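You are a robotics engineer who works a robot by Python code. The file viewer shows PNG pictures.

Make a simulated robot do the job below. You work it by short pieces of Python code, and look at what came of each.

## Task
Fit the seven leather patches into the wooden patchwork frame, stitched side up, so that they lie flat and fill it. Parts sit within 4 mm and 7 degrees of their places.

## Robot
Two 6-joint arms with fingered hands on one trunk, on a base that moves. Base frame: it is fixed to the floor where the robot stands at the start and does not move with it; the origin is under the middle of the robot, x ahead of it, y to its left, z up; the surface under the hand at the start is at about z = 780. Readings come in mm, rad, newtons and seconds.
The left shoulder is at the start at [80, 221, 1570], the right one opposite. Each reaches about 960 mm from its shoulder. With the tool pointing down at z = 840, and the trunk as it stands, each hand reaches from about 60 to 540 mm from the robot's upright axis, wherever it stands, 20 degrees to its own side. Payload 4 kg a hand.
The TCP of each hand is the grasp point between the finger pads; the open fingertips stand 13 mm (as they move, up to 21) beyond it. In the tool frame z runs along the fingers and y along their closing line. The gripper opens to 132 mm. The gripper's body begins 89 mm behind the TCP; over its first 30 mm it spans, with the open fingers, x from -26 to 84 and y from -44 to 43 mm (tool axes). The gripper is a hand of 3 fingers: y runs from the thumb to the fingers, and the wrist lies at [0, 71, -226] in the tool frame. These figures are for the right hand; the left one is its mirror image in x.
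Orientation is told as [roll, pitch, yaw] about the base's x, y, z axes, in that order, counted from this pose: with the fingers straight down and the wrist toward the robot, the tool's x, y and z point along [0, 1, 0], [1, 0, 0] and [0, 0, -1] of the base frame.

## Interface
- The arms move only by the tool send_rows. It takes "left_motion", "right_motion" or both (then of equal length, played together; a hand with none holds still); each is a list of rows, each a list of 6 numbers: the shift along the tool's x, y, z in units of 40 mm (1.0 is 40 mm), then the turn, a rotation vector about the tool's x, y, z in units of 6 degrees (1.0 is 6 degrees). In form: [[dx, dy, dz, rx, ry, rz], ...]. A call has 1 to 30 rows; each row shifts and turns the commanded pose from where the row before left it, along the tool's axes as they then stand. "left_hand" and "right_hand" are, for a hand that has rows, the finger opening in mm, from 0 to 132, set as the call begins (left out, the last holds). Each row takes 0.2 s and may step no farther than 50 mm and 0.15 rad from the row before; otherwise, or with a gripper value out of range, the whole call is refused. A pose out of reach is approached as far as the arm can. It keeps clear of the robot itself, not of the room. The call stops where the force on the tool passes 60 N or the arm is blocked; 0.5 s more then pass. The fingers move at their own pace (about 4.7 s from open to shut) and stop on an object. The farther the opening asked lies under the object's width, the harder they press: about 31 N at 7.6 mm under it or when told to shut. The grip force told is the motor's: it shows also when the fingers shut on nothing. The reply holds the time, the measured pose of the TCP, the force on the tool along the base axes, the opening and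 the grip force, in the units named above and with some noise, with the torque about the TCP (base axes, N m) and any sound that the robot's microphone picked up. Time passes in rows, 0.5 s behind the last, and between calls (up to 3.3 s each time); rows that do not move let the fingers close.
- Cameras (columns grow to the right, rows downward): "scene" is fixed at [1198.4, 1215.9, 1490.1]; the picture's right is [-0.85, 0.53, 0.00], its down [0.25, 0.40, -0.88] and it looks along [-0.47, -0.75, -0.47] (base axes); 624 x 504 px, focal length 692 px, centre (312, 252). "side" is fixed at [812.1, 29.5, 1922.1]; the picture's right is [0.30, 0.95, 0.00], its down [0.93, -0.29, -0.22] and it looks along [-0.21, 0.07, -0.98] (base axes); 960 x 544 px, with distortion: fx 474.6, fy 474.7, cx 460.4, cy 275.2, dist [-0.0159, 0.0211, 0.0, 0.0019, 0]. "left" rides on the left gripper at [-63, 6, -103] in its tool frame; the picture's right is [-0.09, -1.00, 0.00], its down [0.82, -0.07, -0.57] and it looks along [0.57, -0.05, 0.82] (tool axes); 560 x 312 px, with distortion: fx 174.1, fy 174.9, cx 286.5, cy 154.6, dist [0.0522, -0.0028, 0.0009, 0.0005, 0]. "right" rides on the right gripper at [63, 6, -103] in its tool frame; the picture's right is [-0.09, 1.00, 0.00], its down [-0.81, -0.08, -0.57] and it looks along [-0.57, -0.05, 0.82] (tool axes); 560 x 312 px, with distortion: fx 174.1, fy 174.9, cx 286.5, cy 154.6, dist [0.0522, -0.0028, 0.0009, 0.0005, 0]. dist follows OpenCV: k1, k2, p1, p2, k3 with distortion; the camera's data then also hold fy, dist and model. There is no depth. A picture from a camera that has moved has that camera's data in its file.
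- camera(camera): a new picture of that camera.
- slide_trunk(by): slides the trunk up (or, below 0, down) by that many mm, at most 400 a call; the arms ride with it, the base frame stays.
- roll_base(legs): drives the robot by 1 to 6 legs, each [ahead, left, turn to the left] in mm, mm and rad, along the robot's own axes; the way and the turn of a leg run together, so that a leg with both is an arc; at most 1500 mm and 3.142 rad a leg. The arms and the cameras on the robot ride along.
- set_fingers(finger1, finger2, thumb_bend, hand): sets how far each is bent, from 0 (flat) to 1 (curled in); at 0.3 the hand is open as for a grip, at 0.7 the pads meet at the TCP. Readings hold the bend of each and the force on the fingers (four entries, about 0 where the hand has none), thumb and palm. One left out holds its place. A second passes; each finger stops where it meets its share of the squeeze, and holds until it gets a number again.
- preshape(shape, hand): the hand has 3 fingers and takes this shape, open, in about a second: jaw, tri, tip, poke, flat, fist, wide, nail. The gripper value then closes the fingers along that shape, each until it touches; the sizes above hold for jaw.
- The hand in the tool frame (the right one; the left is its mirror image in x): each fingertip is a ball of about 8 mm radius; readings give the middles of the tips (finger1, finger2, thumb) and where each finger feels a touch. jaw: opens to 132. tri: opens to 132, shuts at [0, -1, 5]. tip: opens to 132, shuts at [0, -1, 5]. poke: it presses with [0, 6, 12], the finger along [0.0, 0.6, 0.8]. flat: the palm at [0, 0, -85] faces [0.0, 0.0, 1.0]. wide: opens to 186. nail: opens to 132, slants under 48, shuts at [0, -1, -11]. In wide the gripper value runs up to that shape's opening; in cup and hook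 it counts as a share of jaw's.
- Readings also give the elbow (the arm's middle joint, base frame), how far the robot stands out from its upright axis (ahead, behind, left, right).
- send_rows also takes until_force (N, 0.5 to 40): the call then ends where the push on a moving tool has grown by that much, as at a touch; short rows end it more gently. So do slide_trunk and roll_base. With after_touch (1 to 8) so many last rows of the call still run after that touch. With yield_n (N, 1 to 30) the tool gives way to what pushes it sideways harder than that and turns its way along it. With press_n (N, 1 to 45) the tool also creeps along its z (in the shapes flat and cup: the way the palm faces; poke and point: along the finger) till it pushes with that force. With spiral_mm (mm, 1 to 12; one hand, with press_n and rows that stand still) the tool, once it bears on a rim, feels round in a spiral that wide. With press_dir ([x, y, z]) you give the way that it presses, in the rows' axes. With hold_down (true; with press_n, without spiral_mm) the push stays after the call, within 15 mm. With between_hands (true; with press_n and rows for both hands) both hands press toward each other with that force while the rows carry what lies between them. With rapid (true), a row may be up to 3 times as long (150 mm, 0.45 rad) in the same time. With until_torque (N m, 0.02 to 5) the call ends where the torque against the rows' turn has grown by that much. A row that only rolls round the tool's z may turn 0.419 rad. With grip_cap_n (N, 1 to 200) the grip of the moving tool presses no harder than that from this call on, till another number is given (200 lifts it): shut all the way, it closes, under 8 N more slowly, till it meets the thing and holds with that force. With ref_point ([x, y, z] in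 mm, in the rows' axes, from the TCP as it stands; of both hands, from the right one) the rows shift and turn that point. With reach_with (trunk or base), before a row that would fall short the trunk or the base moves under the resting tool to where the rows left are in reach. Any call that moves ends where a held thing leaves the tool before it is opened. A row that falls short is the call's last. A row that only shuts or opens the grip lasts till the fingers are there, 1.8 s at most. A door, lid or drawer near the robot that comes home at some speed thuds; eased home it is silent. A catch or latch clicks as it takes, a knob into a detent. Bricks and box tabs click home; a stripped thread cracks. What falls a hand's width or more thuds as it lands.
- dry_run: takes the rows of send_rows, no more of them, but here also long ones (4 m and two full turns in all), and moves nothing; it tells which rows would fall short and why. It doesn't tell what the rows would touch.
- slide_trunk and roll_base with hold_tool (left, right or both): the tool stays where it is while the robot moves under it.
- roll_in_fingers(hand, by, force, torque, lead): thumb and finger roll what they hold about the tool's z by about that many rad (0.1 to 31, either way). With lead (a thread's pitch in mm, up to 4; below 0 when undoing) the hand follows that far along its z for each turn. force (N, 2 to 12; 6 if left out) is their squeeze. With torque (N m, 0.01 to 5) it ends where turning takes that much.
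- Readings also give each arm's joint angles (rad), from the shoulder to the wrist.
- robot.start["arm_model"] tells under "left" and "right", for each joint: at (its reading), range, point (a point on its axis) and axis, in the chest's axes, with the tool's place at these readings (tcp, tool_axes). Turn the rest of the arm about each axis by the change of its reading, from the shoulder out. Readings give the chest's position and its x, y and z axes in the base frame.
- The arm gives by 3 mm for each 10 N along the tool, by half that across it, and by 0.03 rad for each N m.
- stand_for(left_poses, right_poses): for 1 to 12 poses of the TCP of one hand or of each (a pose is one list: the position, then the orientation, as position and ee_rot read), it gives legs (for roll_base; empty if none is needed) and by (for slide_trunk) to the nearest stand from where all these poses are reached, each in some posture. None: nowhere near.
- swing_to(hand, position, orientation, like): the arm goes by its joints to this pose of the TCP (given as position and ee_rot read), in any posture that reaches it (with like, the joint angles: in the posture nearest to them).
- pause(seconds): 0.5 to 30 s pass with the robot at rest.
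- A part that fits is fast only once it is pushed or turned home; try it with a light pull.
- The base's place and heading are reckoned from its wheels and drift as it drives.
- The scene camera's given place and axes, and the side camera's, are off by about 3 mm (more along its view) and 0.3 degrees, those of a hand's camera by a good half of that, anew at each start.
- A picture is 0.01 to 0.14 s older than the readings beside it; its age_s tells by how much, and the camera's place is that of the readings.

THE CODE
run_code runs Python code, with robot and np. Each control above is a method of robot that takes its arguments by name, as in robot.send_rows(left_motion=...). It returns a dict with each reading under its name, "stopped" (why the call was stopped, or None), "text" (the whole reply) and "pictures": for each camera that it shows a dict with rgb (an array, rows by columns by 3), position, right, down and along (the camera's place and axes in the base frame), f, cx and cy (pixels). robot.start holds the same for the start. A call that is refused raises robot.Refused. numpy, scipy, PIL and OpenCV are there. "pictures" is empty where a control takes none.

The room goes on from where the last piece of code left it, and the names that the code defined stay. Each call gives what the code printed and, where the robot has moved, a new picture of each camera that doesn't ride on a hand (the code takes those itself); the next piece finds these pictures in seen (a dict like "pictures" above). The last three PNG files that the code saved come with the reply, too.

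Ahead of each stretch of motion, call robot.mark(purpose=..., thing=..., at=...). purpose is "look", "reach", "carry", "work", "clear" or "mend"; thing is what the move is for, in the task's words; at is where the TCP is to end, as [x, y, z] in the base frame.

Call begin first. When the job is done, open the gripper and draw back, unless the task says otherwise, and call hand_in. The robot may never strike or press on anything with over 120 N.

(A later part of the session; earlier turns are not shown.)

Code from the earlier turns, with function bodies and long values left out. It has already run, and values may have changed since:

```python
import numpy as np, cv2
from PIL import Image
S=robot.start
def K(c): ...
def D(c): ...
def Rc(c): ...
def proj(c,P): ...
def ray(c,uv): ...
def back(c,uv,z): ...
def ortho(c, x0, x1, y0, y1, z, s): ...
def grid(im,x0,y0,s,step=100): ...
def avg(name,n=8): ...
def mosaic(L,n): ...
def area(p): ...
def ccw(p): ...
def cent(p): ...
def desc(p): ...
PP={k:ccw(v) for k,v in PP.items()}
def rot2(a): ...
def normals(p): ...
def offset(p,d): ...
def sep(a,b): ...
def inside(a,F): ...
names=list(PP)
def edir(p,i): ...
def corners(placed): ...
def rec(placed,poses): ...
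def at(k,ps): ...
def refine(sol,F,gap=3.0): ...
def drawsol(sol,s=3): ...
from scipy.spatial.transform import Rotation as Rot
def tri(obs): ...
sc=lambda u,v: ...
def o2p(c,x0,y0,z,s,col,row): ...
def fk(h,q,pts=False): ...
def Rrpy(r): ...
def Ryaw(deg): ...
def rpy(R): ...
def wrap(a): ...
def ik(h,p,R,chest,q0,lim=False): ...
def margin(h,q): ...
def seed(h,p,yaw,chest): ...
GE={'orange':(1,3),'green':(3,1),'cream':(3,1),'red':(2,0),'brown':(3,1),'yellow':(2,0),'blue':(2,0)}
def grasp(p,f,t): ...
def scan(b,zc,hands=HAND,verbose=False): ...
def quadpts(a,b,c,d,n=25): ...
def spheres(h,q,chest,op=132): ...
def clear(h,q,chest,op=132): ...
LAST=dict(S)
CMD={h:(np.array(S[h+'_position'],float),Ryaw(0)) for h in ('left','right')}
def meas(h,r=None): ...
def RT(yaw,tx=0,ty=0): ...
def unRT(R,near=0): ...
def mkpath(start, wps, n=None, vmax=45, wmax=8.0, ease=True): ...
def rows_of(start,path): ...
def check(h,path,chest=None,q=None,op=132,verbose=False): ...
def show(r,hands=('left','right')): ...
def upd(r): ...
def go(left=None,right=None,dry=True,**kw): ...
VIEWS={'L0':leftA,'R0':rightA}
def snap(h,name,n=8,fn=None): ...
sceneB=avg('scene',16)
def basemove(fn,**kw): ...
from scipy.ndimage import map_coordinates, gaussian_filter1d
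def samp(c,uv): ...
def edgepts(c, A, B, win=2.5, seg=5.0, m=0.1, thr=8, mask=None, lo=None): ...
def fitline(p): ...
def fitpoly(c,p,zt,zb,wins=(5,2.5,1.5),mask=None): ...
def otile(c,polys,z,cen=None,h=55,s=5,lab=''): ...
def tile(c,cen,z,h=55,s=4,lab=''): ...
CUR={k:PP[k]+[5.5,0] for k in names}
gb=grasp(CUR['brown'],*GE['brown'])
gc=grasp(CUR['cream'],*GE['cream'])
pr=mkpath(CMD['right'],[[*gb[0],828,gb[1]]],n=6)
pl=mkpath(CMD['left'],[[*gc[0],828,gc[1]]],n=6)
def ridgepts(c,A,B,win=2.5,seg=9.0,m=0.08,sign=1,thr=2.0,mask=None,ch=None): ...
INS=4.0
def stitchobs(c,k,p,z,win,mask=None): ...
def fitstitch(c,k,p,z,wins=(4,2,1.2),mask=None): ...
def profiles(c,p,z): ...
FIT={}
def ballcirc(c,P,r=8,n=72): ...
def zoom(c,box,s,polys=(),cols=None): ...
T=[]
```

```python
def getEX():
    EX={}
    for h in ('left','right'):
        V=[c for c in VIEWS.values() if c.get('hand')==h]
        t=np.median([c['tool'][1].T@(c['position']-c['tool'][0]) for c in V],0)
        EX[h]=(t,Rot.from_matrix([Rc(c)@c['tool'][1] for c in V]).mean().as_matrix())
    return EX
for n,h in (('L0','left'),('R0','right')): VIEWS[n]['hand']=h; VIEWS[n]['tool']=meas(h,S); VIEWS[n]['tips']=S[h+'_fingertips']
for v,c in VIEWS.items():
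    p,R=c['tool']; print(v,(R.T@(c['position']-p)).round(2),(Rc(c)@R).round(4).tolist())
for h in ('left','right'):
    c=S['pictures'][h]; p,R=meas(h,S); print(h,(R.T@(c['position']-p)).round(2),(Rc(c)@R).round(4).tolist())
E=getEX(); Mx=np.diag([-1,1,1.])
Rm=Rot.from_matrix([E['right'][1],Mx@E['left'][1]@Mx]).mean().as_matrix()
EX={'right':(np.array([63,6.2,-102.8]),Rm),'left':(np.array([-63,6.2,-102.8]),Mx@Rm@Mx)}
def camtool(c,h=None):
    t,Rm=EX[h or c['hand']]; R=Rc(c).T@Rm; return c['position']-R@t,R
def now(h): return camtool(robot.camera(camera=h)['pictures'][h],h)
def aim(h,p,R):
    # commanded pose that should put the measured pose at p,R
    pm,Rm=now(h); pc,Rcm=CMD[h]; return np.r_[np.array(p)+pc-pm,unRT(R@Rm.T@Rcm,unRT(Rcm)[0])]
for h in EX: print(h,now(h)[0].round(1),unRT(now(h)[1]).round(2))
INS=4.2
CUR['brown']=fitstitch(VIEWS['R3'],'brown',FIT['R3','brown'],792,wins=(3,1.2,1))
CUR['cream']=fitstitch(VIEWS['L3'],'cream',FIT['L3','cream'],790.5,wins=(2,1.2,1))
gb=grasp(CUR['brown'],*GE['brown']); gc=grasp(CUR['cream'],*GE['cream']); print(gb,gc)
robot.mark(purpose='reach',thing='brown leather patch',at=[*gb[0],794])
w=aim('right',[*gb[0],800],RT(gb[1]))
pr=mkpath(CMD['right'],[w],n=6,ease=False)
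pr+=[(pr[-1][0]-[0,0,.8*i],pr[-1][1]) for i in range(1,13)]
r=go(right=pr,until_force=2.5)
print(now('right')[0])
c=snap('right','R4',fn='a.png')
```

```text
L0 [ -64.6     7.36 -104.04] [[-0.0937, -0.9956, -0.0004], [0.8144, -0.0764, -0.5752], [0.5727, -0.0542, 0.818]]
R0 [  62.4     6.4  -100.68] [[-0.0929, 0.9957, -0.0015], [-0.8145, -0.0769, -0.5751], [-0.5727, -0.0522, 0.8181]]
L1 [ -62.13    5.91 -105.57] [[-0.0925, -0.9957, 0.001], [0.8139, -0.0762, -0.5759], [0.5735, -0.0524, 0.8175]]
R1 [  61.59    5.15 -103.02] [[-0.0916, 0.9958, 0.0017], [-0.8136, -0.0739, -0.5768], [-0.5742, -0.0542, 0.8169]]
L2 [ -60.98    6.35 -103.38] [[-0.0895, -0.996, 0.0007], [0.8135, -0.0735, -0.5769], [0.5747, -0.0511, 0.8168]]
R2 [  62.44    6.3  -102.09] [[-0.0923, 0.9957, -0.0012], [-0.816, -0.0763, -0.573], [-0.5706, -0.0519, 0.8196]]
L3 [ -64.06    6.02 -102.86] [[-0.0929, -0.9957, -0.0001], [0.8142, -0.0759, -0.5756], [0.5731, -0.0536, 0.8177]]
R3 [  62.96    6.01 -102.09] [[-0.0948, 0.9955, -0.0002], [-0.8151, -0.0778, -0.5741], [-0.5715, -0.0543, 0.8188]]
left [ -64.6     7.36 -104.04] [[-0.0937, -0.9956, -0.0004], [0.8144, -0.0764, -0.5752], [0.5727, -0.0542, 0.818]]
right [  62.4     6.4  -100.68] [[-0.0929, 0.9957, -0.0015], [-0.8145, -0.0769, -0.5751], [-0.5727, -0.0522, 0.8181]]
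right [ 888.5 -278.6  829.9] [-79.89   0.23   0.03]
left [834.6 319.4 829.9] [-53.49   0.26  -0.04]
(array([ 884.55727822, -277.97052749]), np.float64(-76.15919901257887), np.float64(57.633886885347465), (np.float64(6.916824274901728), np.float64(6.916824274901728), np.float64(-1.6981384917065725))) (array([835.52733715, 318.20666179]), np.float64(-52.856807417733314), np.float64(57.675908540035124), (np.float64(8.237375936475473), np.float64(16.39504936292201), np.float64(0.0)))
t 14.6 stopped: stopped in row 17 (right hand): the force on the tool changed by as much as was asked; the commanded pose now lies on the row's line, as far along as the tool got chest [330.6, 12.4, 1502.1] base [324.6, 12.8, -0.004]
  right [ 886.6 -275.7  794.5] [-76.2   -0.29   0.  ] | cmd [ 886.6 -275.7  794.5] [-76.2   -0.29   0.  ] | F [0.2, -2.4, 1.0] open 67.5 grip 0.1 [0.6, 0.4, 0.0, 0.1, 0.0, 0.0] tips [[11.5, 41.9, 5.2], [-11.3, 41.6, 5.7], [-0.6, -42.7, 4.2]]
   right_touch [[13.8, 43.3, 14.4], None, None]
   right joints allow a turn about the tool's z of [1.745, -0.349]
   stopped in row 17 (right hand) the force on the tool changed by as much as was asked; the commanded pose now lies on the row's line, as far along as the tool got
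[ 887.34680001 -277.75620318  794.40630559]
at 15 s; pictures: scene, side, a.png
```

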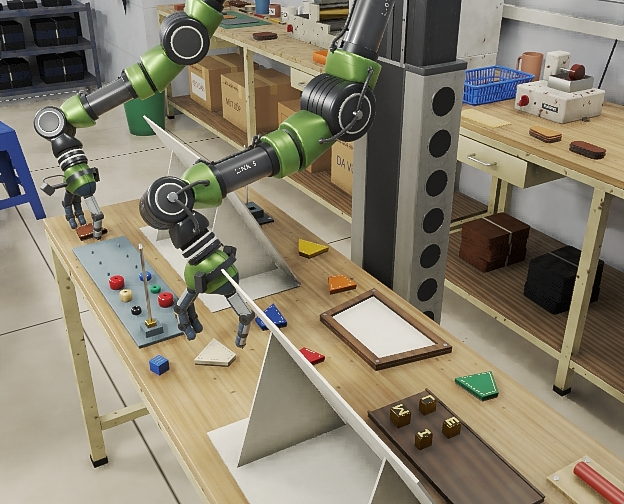

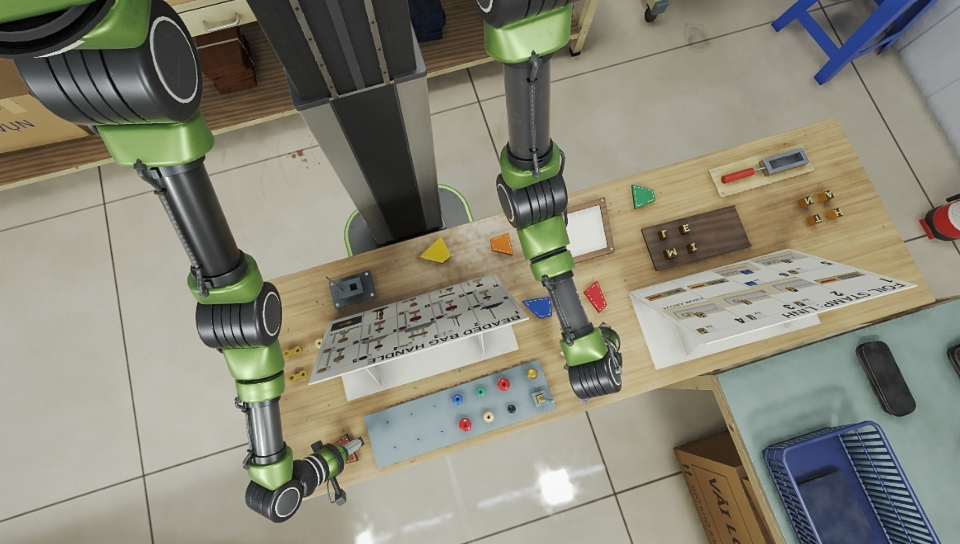

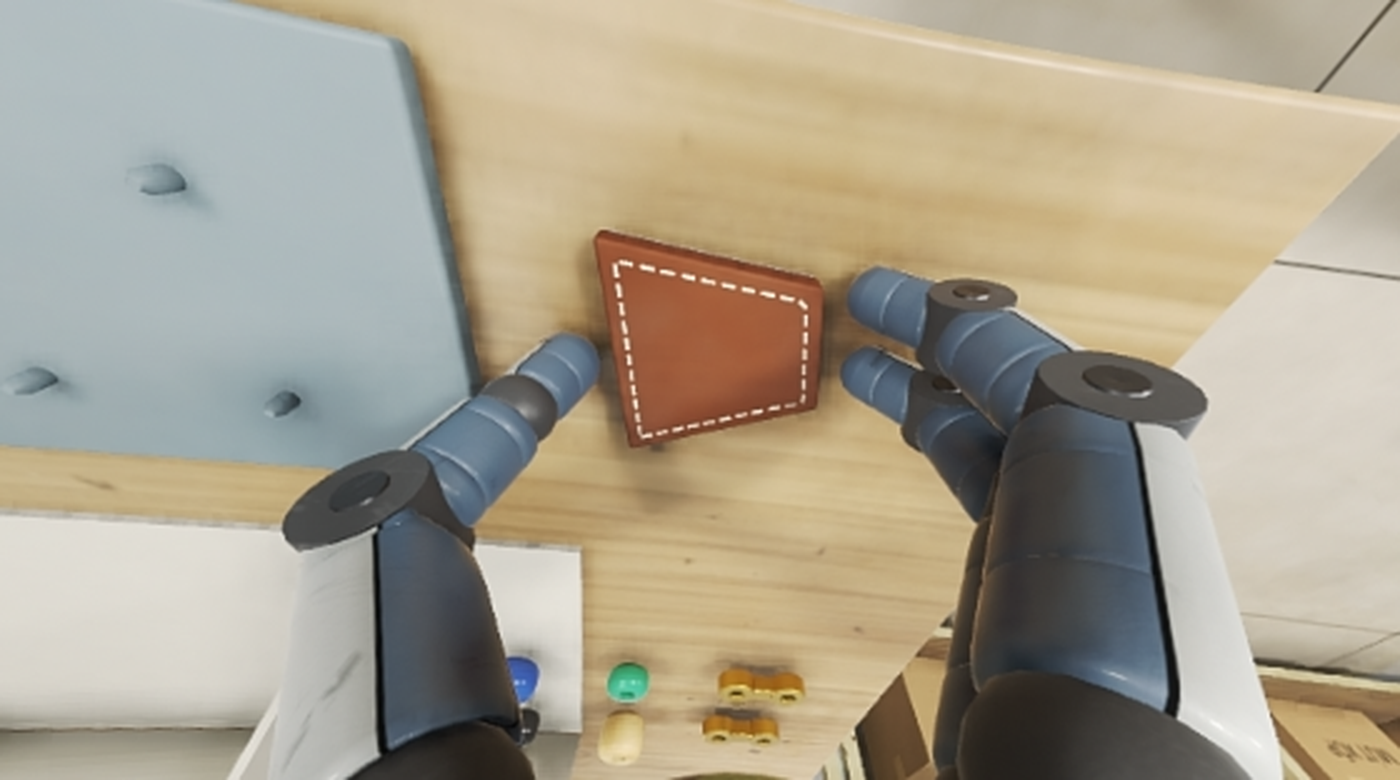

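```python
c=VIEWS['R4']
for z in (790,792):
    p=fitstitch(c,'brown',CUR['brown'],z,wins=(4,1.5,1)); print(z,desc(p),grasp(p,*GE['brown']))
profiles(c,p,792)
g=grasp(p,*GE['brown'])
robot.mark(purpose='reach',thing='brown and cream leather patches',at=[*gc[0],796])
w=aim('right',[*g[0],795.6],RT(g[1])); print(w[:3]-CMD['right'][0])
pr=mkpath(CMD['right'],[w],n=1); pr=pr*7
wl=aim('left',[*gc[0],796.5],RT(gc[1]))
pl=mkpath(CMD['left'],[wl],n=6); pl+=[pl[-1]]
r=go(right=pr,left=pl,right_hand=45,grip_cap_n=10)
print(now('right')[0],now('left')[0])
c=snap('right','R5',fn='a.png');c=snap('left','L4',fn='b.png')
```

```text
790 <107.7> 58.9 <76.6> 68.9 <75.2> 62.3 <100.5> 39.5  area 3182 dirs [  85.6 -171.   -66.2   13.3] (array([ 883.86888936, -278.4919509 ]), np.float64(-76.74321557814972), np.float64(58.92160528231943), (np.float64(7.430287728373401), np.float64(7.430287728373514), np.float64(-1.4771781196379834)))
792 <107.6> 58.0 <76.5> 67.9 <75.2> 61.3 <100.7> 38.8  area 3082 dirs [  85.5 -171.   -66.2   13.1] (array([ 885.12117662, -278.30668502]), np.float64(-76.85809353850871), np.float64(57.969761969329795), (np.float64(7.094460094344981), np.float64(7.094460094345095), np.float64(-1.4348628250385218)))
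   edge 0 slope 0.35 [(-0.8, 18), (0.4, 69), (2.5, 142), (3.5, 18), (5.0, 16)]
   edge 1 slope -0.28 [(-0.7, 38), (0.25, 16), (5.4, 23)]
   edge 2 slope -0.84 [(-0.35, 74)]
   edge 3 slope -0.23 [(-0.25, 39), (0.95, 21), (3.35, 15), (6.75, 15)]
[-2.22562339 -0.55048183  1.19369441]
t 16.2 stopped: None chest [330.7, 12.4, 1502.2] base [324.6, 12.8, -0.004]
  left [835.4 317.8 794.4] [-53.11  -0.11  -0.  ] | cmd [836.3 315.5 794.6] [-53.04  -0.23   0.09] | F [0.4, -0.1, -0.3] open 68.8 grip 0.1 [0.1, 0.0, 0.0, 0.0, 0.1, 0.0] tips [[-12.0, 41.3, 4.2], [12.2, 41.9, 5.7], [0.2, -44.5, 3.5]]
  right [ 884.6 -278.1  795.9] [-76.72   0.06   0.17] | cmd [ 884.4 -276.3  795.7] [-76.82   0.02   0.13] | F [-0.1, 0.5, 0.0] open 52.7 grip 10.1 [4.7, 4.5, 0.0, 0.1, 9.4, 0.0] tips [[11.8, 34.8, 5.0], [-12.0, 35.9, 4.4], [0.1, -34.1, 3.6]]
   right_touch [[11.5, 29.1, 5.3], [-12.0, 30.2, 5.9], [-0.2, -27.4, 4.6]]
   left joints allow a turn about the tool's z of [1.92, -4.189]
   right joints allow a turn about the tool's z of [1.745, -0.524]
[ 884.16601133 -279.22514762  796.12849165] [836.35079443 317.51070541 795.7157072 ]
at 16 s; pictures: scene, side, a.png, b.png
```

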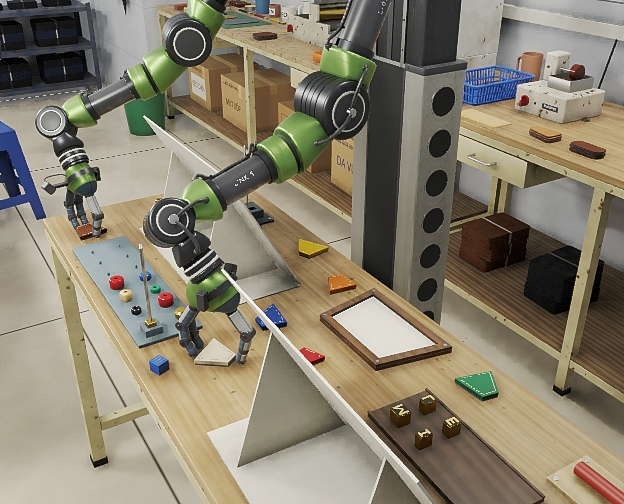

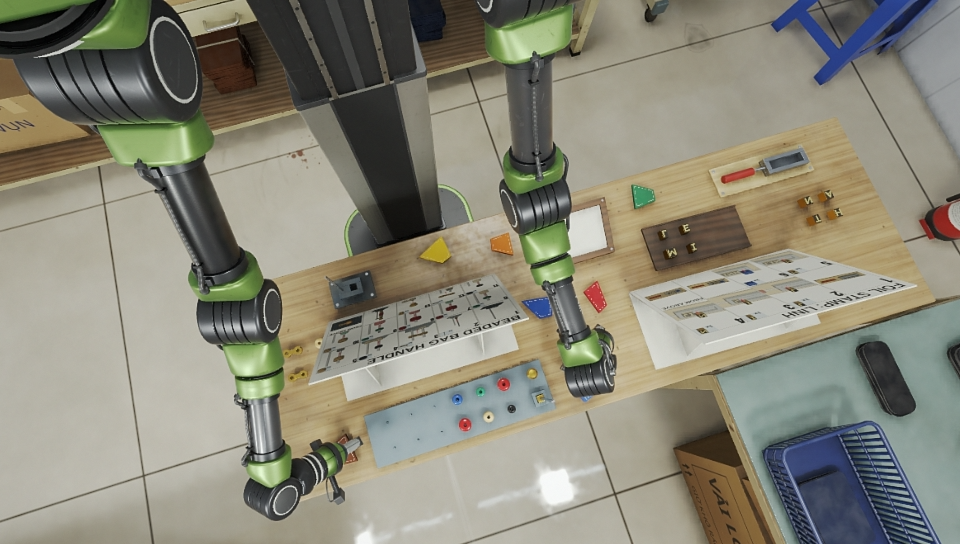

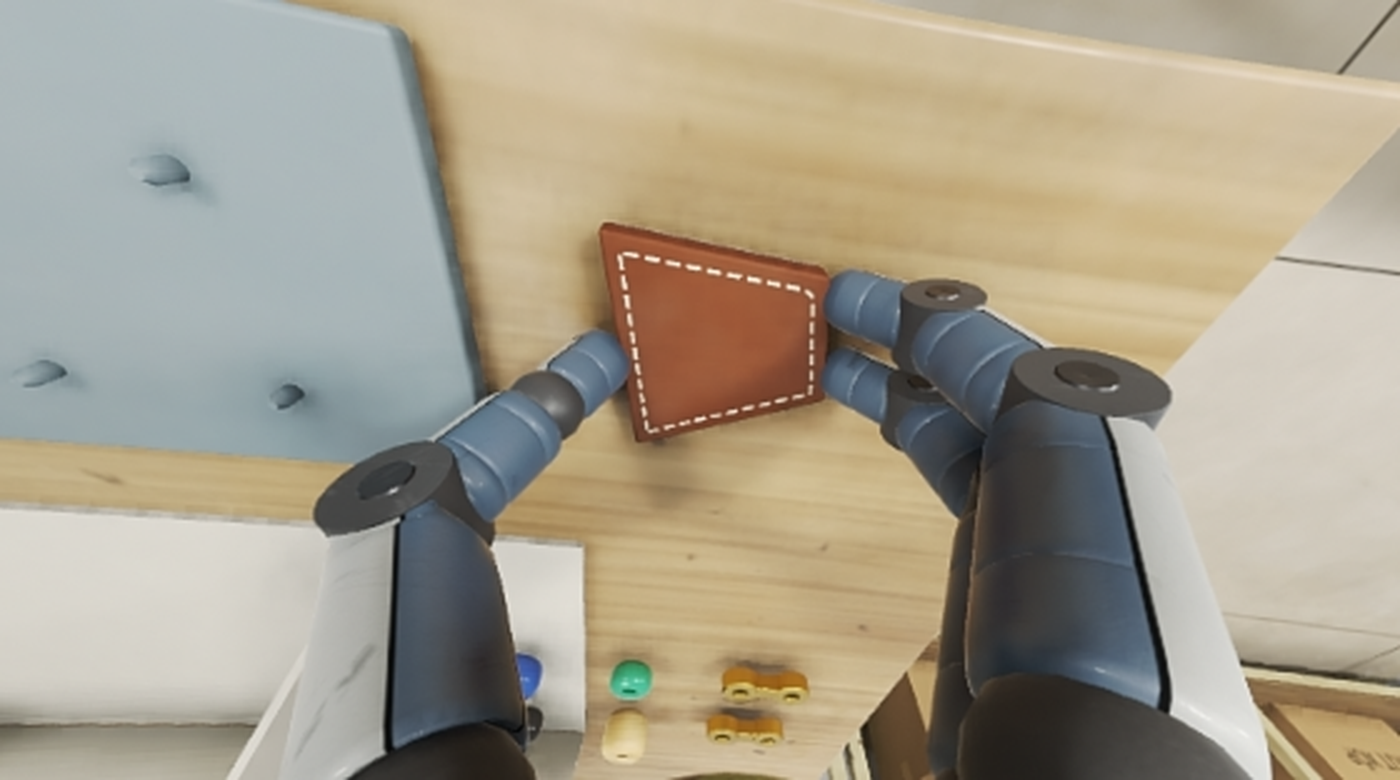

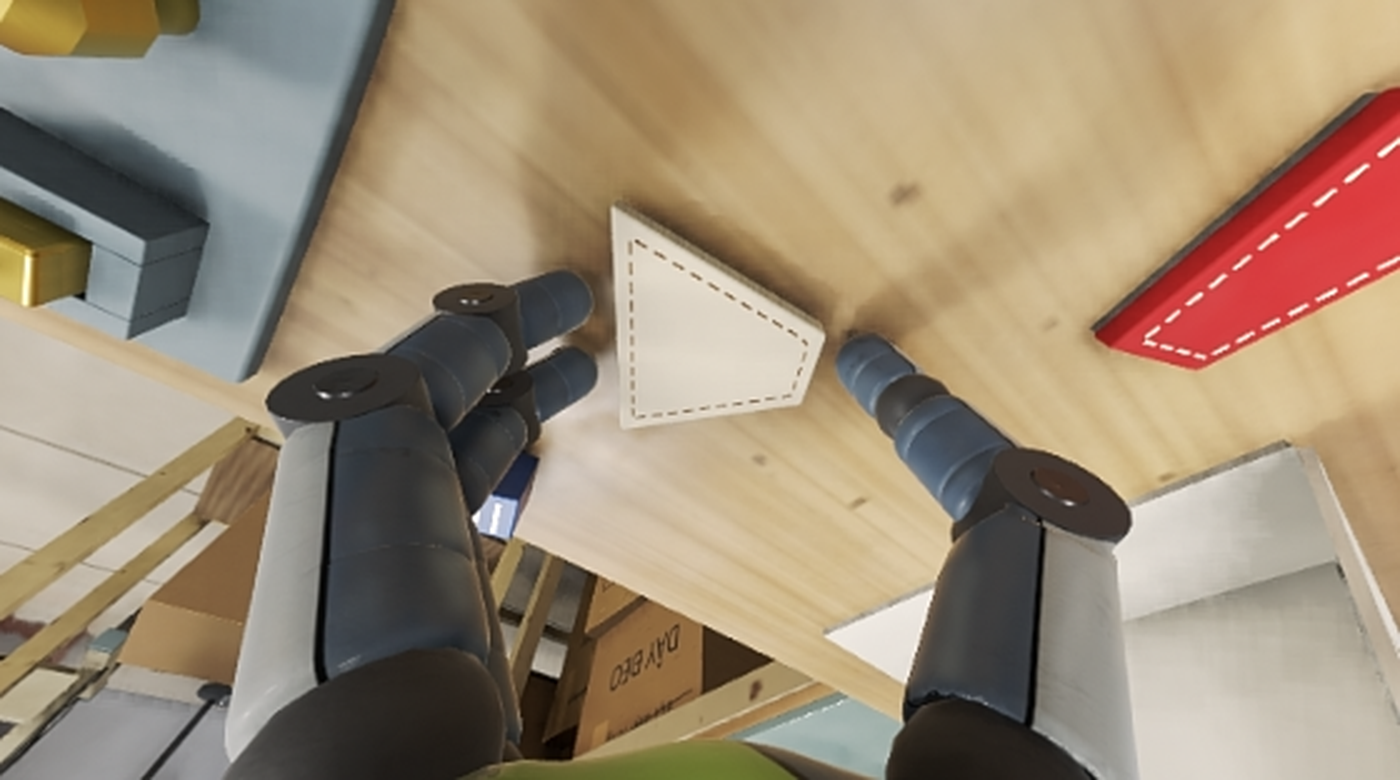

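```python
c=VIEWS['L4']; p=fitstitch(c,'cream',CUR['cream'],790.7,wins=(4,1.5,1)); print(desc(p),grasp(p,*GE['cream'])); profiles(c,p,790.7)
CUR['cream']=p
robot.mark(purpose='reach',thing='cream leather patch',at=[*gc[0],795.5])
w=np.r_[CMD['left'][0]+[0,0,.5],unRT(CMD['left'][1])]
r=go(left=mkpath(CMD['left'],[w],n=1)*5,left_hand=45,grip_cap_n=10)
print(now('left')[0])
c=snap('left','L5',fn='a.png')
```

```text
<74.0> 58.8 <110.0> 24.7 <111.9> 64.6 <64.2> 68.9  area 2687 dirs [ 142.6 -147.4  -79.3   36.5] (array([836.87686984, 317.83586975]), np.float64(-53.47325737398797), np.float64(57.58399287994922), (np.float64(8.690878885446637), np.float64(15.903586988197048), np.float64(0.0)))
   edge 0 slope -0.80 [(-0.5, 55)]
   edge 1 slope -0.37 [(-0.25, 153)]
   edge 2 slope 0.31 [(0.3, 141), (2.35, 113), (3.55, 18), (4.85, 22)]
   edge 3 slope -0.21 [(-0.0, 126), (6.25, 33)]
t 17.7 stopped: None chest [330.6, 12.4, 1502.2] base [324.6, 12.8, -0.004]
  left [834.4 316.3 795. ] [-53.11  -0.11  -0.  ] | cmd [836.3 315.5 795.1] [-53.04  -0.23   0.09] | F [0.0, -0.1, 0.0] open 52.8 grip 9.5 [5.4, 4.5, 0.0, 0.0, 10.3, 0.0] tips [[-11.5, 35.3, 5.3], [12.4, 34.9, 4.9], [0.1, -35.6, 3.5]]
   left_mean force [-0.14, 0.18, -0.12]
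   left_touch [[-11.8, 29.1, 5.0], [12.1, 28.9, 4.4], [0.4, -27.7, 4.3]]
   right_mean force [-0.26, -0.03, -0.07]
   right_touch [[11.0, 28.5, 5.5], [-12.0, 30.3, 4.9], [0.4, -27.8, 3.8]]
   left joints allow a turn about the tool's z of [1.92, -4.189]
[835.87718642 317.55511049 795.74215184]
at 18 s; pictures: scene, side, a.png
```

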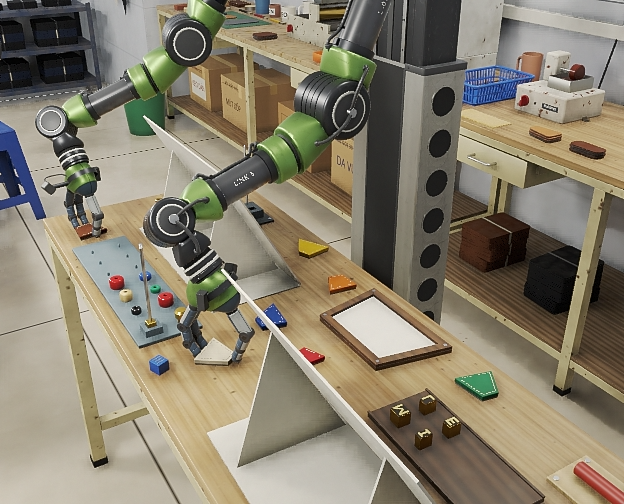

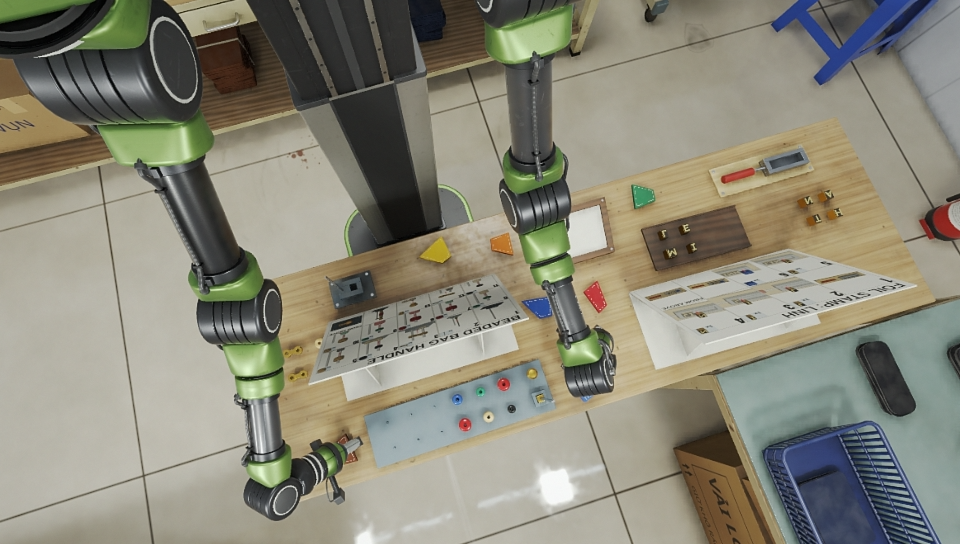

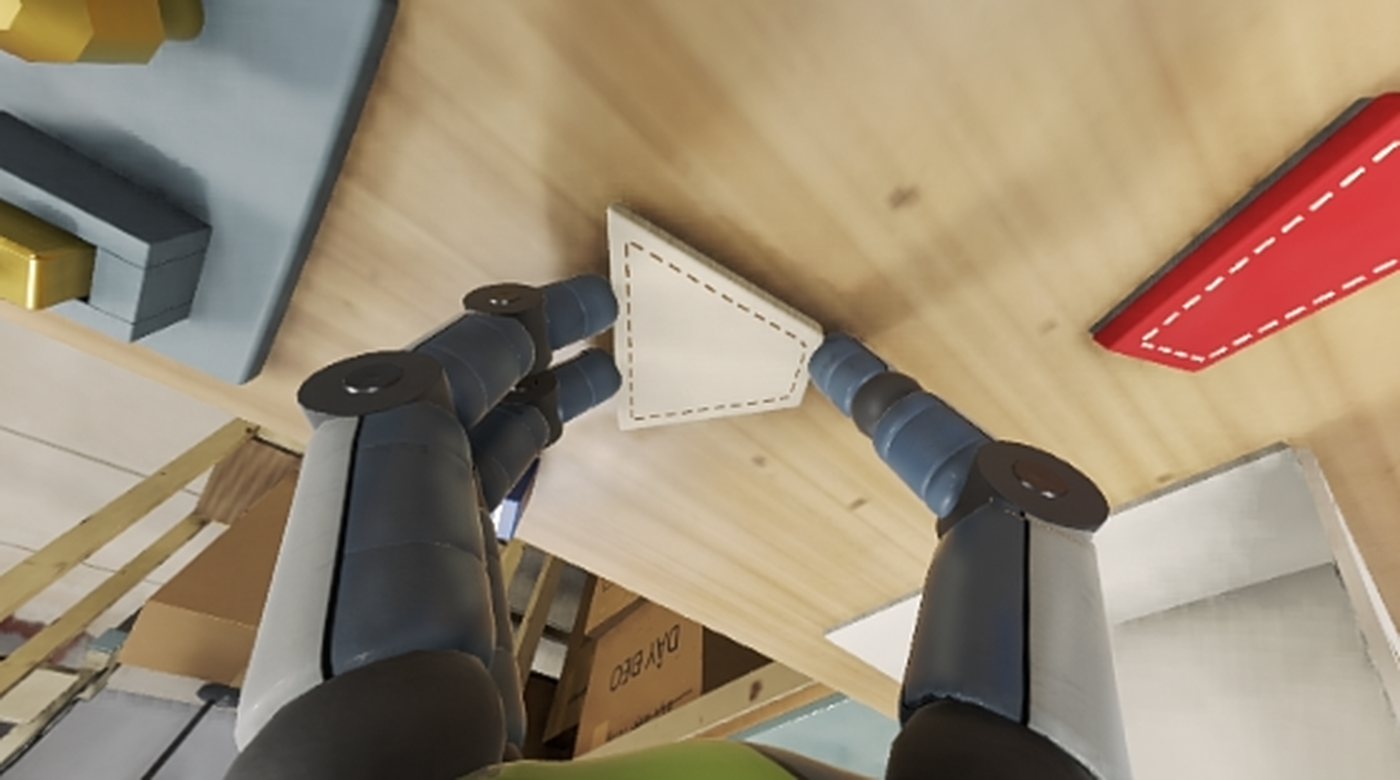

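```python
robot.mark(purpose='carry',thing='brown and cream leather patches',at=[885,-278,876])
r=basemove(robot.slide_trunk,by=80)
c=snap('left','L6'); c=snap('right','R6')
Image.fromarray(mosaic([zoom(VIEWS[v],(200,60,380,200),4) for v in ('L5','L6','R5','R6')],2)).save('a.png')
pr=mkpath(CMD['right'],[[765,-325,900,-79],[630,-295,930,-84],[600,-175,980,-80],[570,-28,950,-50]],vmax=42)
pl=mkpath(CMD['left'],[[720,335,880,-85],[565,275,880,-135]],n=len(pr))
qr=check('right',pr,op=70,verbose=True); ql=check('left',pl,op=70,verbose=True)
print(robot.dry_run(left_motion=rows_of(CMD['left'],pl),right_motion=rows_of(CMD['right'],pr))['text'])
for h,q in (('left',ql),('right',qr)):
    print(h,min(clear(h,q,np.array(LAST['chest position'])+np.array([0,368,0])*f,82) for f in np.linspace(0,1,40)))
```

```text
t 19.2 stopped: None chest [331.2, 12.0, 1582.8] base [324.6, 12.8, -0.004]
  left [836.2 317.8 876. ] [-53.11  -0.11  -0.  ] | cmd [836.3 315.5 875.1] [-53.04  -0.23   0.09] | F [-0.6, -0.4, 0.6] open 52.8 grip 10.1 [5.4, 4.5, 0.1, 0.1, 10.2, 0.1] tips [[-11.5, 35.3, 5.3], [12.4, 34.9, 4.9], [0.1, -35.6, 3.5]]
  right [ 885.  -277.7  874. ] [-76.72   0.17   0.17] | cmd [ 884.4 -276.3  875.7] [-76.82   0.02   0.13] | F [-0.3, 0.3, -0.6] open 52.8 grip 10.1 [4.5, 4.6, 0.0, 0.1, 9.2, 0.0] tips [[11.8, 34.8, 5.0], [-12.0, 35.9, 4.4], [0.1, -34.1, 3.6]]
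   left_touch [[-12.1, 28.4, 4.8], [12.4, 28.8, 5.8], [-0.5, -29.2, 3.1]]
   right_touch [[10.8, 29.1, 4.7], [-12.9, 29.5, 4.5], [0.0, -27.7, 4.0]]
0 [ 868. -288.  879.] [ 0.3   0.43  0.    0.79  0.59 -1.61  0.95] (101, 'sign1') 0.0
1 [ 833. -308.  886.] [ 0.36  0.31  0.    0.99  0.57 -1.71  0.95] (85, 'sign1') 0.1
2 [ 796. -321.  894.] [ 0.42  0.2   0.    1.17  0.56 -1.79  0.95] (66, 'sign1') 0.1
3 [ 756. -325.  902.] [ 0.47  0.09  0.    1.34  0.56 -1.86  0.96] (50, 'sign1') 0.0
4 [ 716. -321.  909.] [ 0.51 -0.02  0.    1.49  0.56 -1.9   0.96] (40, 'sign1') 0.0
5 [ 677. -314.  916.] [ 0.56 -0.13  0.    1.62  0.55 -1.93  0.96] (28, 'sign1') 0.0
6 [ 639. -301.  925.] [ 0.59 -0.24  0.    1.75  0.55 -1.95  0.96] (24, 'sign1') 0.0
7 [ 619. -273.  944.] [ 0.54 -0.33  0.    1.87  0.58 -1.96  1.03] (36, 'sign1') 0.0
8 [ 611. -238.  963.] [ 0.43 -0.39  0.    1.98  0.62 -1.93  1.13] (39, 'sign1') 0.0
9 [ 605. -200.  976.] [ 0.28 -0.44  0.    2.05  0.66 -1.87  1.26] (49, 'sign1') 0.0
10 [ 597. -161.  980.] [ 0.09 -0.48  0.    2.08  0.68 -1.78  1.37] (57, 'sign1') 0.1
11 [ 588. -121.  977.] [-0.11 -0.48  0.    2.08  0.69 -1.71  1.45] (56, 'rod1') 0.0
12 [581. -85. 971.] [-0.29 -0.46  0.    2.04  0.69 -1.67  1.48] (60, 'sign1') 0.0
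13 [575. -55. 962.] [-0.44 -0.41  0.    1.99  0.69 -1.66  1.48] (57, 'sign1') 0.0
14 [571. -36. 954.] [-0.52 -0.38  0.    1.94  0.69 -1.65  1.46] (54, 'sign1') 0.0
15 [570. -28. 950.] [-0.55 -0.36  0.    1.92  0.69 -1.65  1.45] (53, 'sign1') 0.2
right n 16 margin (0.05, 5, 7) clear (24, 'sign1', 6) err 0.2 dq 0.20 q [-0.55 -0.36  0.    1.92  0.69 -1.65  1.45]
0 [825. 319. 876.] [ 0.07  0.28  0.    1.   -0.59 -1.66 -0.98] (73, 'sign1') 0.0
1 [804. 325. 877.] [ 0.07  0.19  0.    1.13 -0.62 -1.64 -1.09] (64, 'sign1') 0.0
2 [783. 329. 878.] [ 0.08  0.11  0.    1.24 -0.66 -1.6  -1.19] (53, 'sign1') 0.0
3 [762. 332. 879.] [ 0.09  0.03  0.    1.34 -0.68 -1.55 -1.28] (40, 'sign1') 0.0
4 [742. 334. 880.] [ 0.1  -0.04  0.    1.42 -0.69 -1.49 -1.37] (32, 'sign1') 0.0
5 [723. 335. 880.] [ 0.1  -0.11  0.    1.49 -0.71 -1.43 -1.45] (31, 'sign1') 0.0
6 [704. 334. 880.] [ 0.11 -0.18  0.    1.56 -0.71 -1.36 -1.53] (36, 'sign1') 0.0
7 [685. 332. 880.] [ 0.11 -0.25  0.    1.62 -0.71 -1.28 -1.6 ] (46, 'sign1') 0.0
8 [667. 328. 880.] [ 0.11 -0.31  0.    1.67 -0.71 -1.21 -1.67] (59, 'sign1') 0.0
9 [649. 323. 880.] [ 0.11 -0.37  0.    1.71 -0.71 -1.14 -1.73] (75, 'sign1') 0.0
10 [631. 316. 880.] [ 0.1  -0.44  0.    1.75 -0.7  -1.07 -1.79] (76, 'sign1') 0.0
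11 [614. 308. 880.] [ 0.08 -0.5   0.    1.79 -0.7  -1.   -1.84] (74, 'sign1') 0.0
12 [597. 298. 880.] [ 0.06 -0.55  0.    1.82 -0.69 -0.93 -1.89] (75, 'sign1') 0.0
13 [581. 287. 880.] [ 0.01 -0.61  0.    1.84 -0.69 -0.87 -1.91] (81, 'sign1') 0.0
14 [570. 279. 880.] [-0.03 -0.64  0.    1.86 -0.7  -0.84 -1.92] (86, 'sign1') 0.0
15 [565. 275. 880.] [-0.05 -0.66  0.    1.86 -0.7  -0.83 -1.92] (89, 'sign1') 0.1
left n 16 margin (0.34, 5, 0) clear (31, 'sign1', 5) err 0.1 dq 0.13 q [-0.05 -0.66  0.    1.86 -0.7  -0.83 -1.92]
every row is in reach
left fingertips at the last pose, as now bent (base frame): [[530.0, 259.0, 876.0], [547.0, 242.0, 876.0], [588.0, 300.0, 877.0]]
right fingertips at the last pose, as now bent (base frame): [[601.0, -49.0, 945.0], [583.0, -66.0, 945.0], [547.0, -4.0, 946.0]]
left (43, 'stamps')
right (49, 'sign1')
at 19 s; pictures: scene, side, a.png
```

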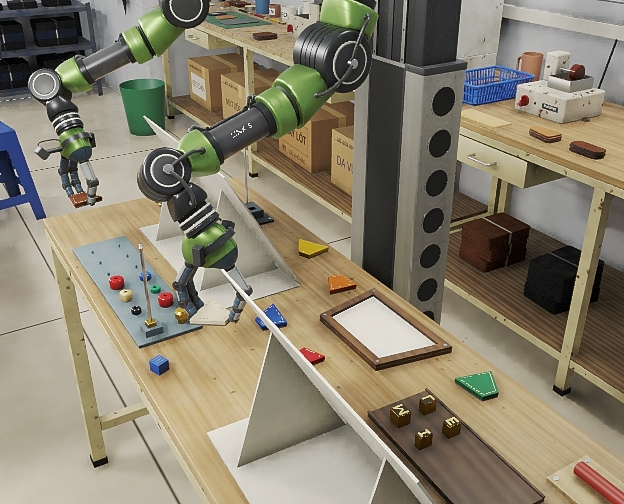

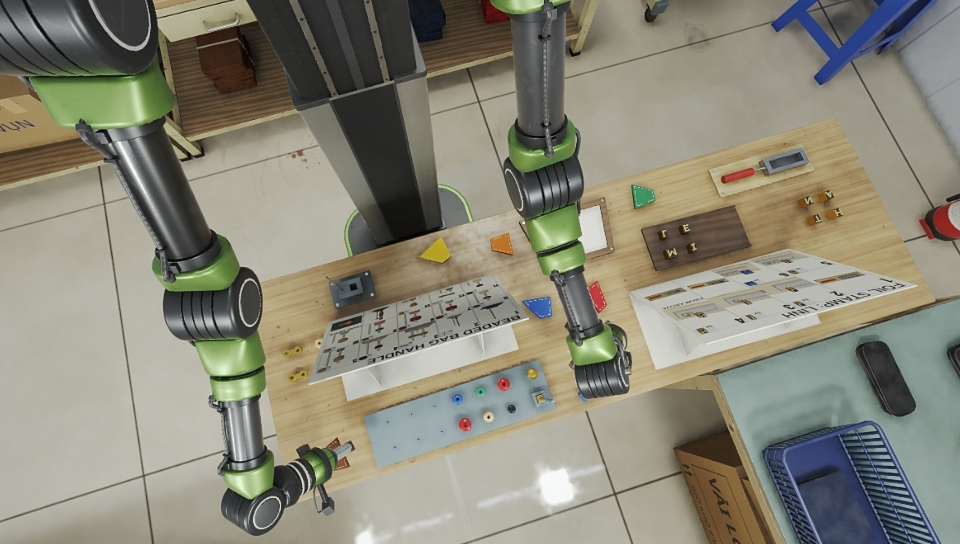

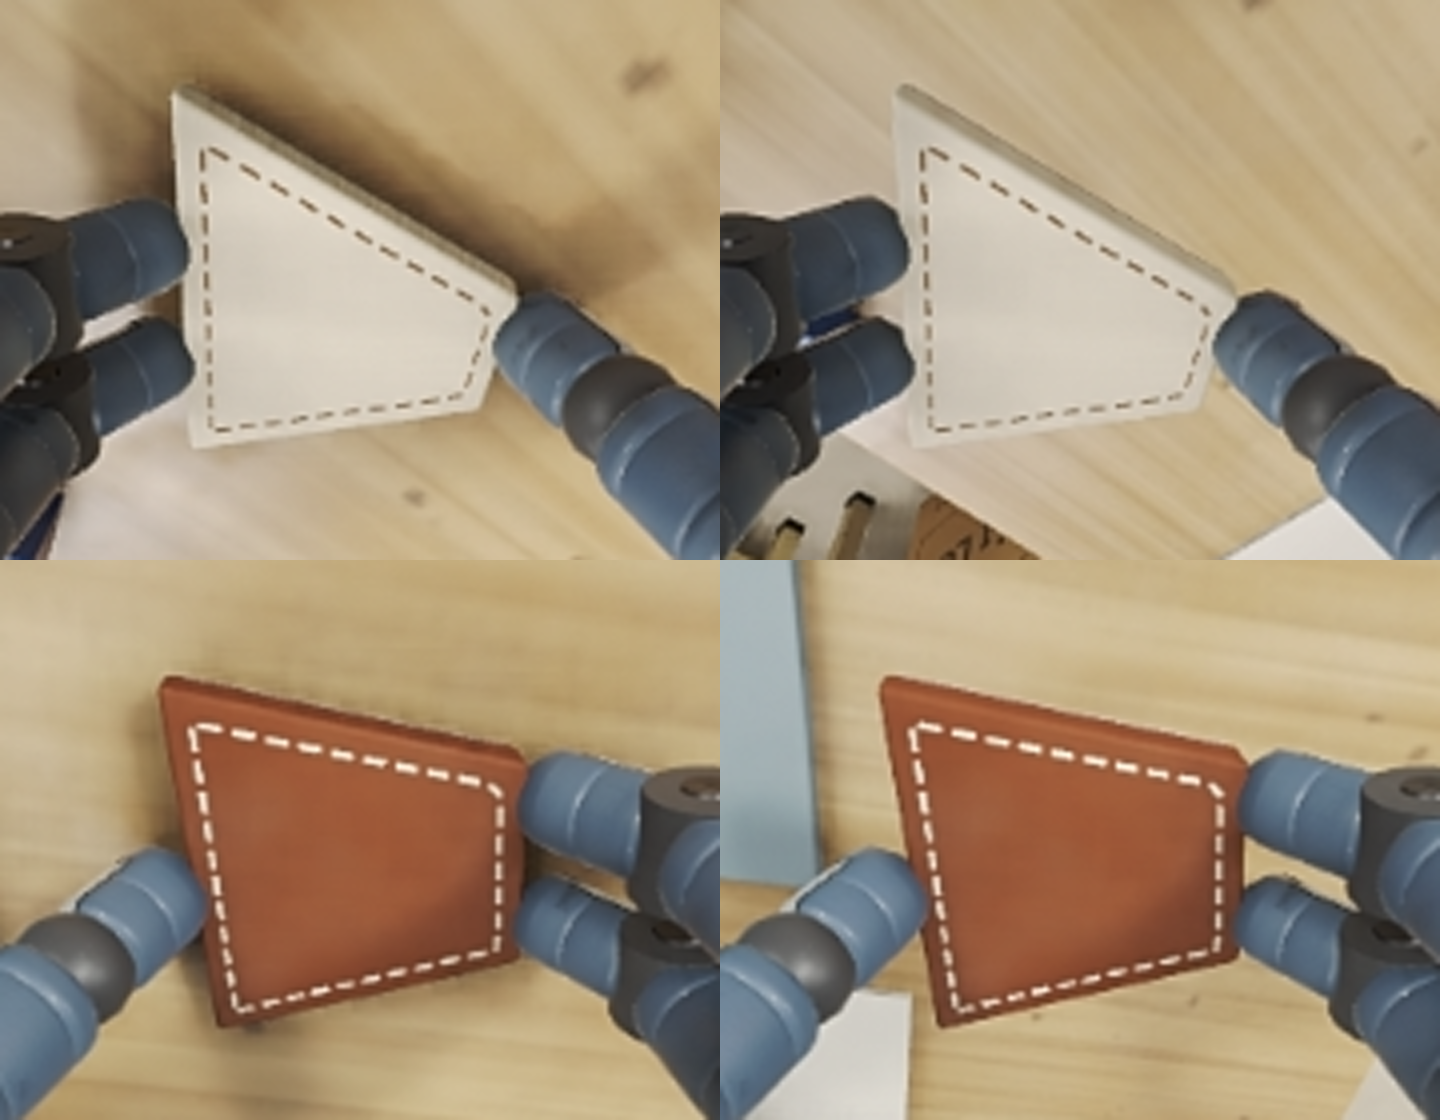

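```python
pr=mkpath(CMD['right'],[[765,-342,900,-80],[622,-315,928,-87],[598,-175,982,-80],[570,-28,950,-50]],vmax=42)
pl=mkpath(CMD['left'],[[730,352,880,-82],[565,280,880,-135]],n=len(pr))
qr=check('right',pr,op=70); ql=check('left',pl,op=70)
robot.mark(purpose='carry',thing='brown and cream leather patches',at=[570,340,950])
r=go(left=pl,right=pr)
c=snap('left','L7'); c=snap('right','R7')
if r['stopped'] is None:
    r=basemove(robot.roll_base,legs=[[-2,368,0]])
c=snap('left','L8',fn='a.png'); c=snap('right','R8',fn='b.png')
```

```text
right n 17 margin (0.04, 5, 7) clear (41, 'sign1', 6) err 0.2 dq 0.20 q [-0.55 -0.36  0.    1.92  0.69 -1.65  1.45]
left n 17 margin (0.34, 5, 0) clear (45, 'sign1', 5) err 0.2 dq 0.12 q [-0.01 -0.66  0.    1.86 -0.69 -0.8  -1.96]
t 22.8 stopped: stopped in row 15 (left hand): the held thing left the tool; the commanded pose is now the measured one chest [327.1, 11.9, 1582.0] base [324.6, 12.8, -0.004]
  left [582.8 302.9 882.9] [-127.02   -0.06   -0.34] | cmd [582.8 302.9 882.9] [-127.02   -0.06   -0.34] | F [0.4, -0.5, -0.4] open 43.5 grip 0.1 [0.0, 0.0, 0.0, 0.1, 0.0, 0.0] tips [[-11.2, 29.5, 4.9], [12.3, 29.5, 5.0], [0.2, -30.9, 4.1]]
  right [577.1 -71.5 966.7] [-61.19  -0.06  -0.23] | cmd [577.1 -71.5 966.7] [-61.19  -0.06  -0.23] | F [-0.3, 0.3, -0.5] open 52.8 grip 10.1 [5.4, 5.4, 0.1, 0.1, 10.6, 0.1] tips [[11.8, 34.8, 5.0], [-12.3, 35.0, 5.3], [0.1, -34.1, 3.6]]
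   right_touch [[11.3, 29.1, 5.2], [-11.8, 29.8, 5.0], [0.1, -27.8, 4.0]]
   left joints allow a turn about the tool's z of [0.349, -1.92]
   right joints allow a turn about the tool's z of [1.222, -0.524]
   stopped in row 15 (left hand) the held thing left the tool; the commanded pose is now the measured one
at 23 s; pictures: scene, side, a.png, b.png
```

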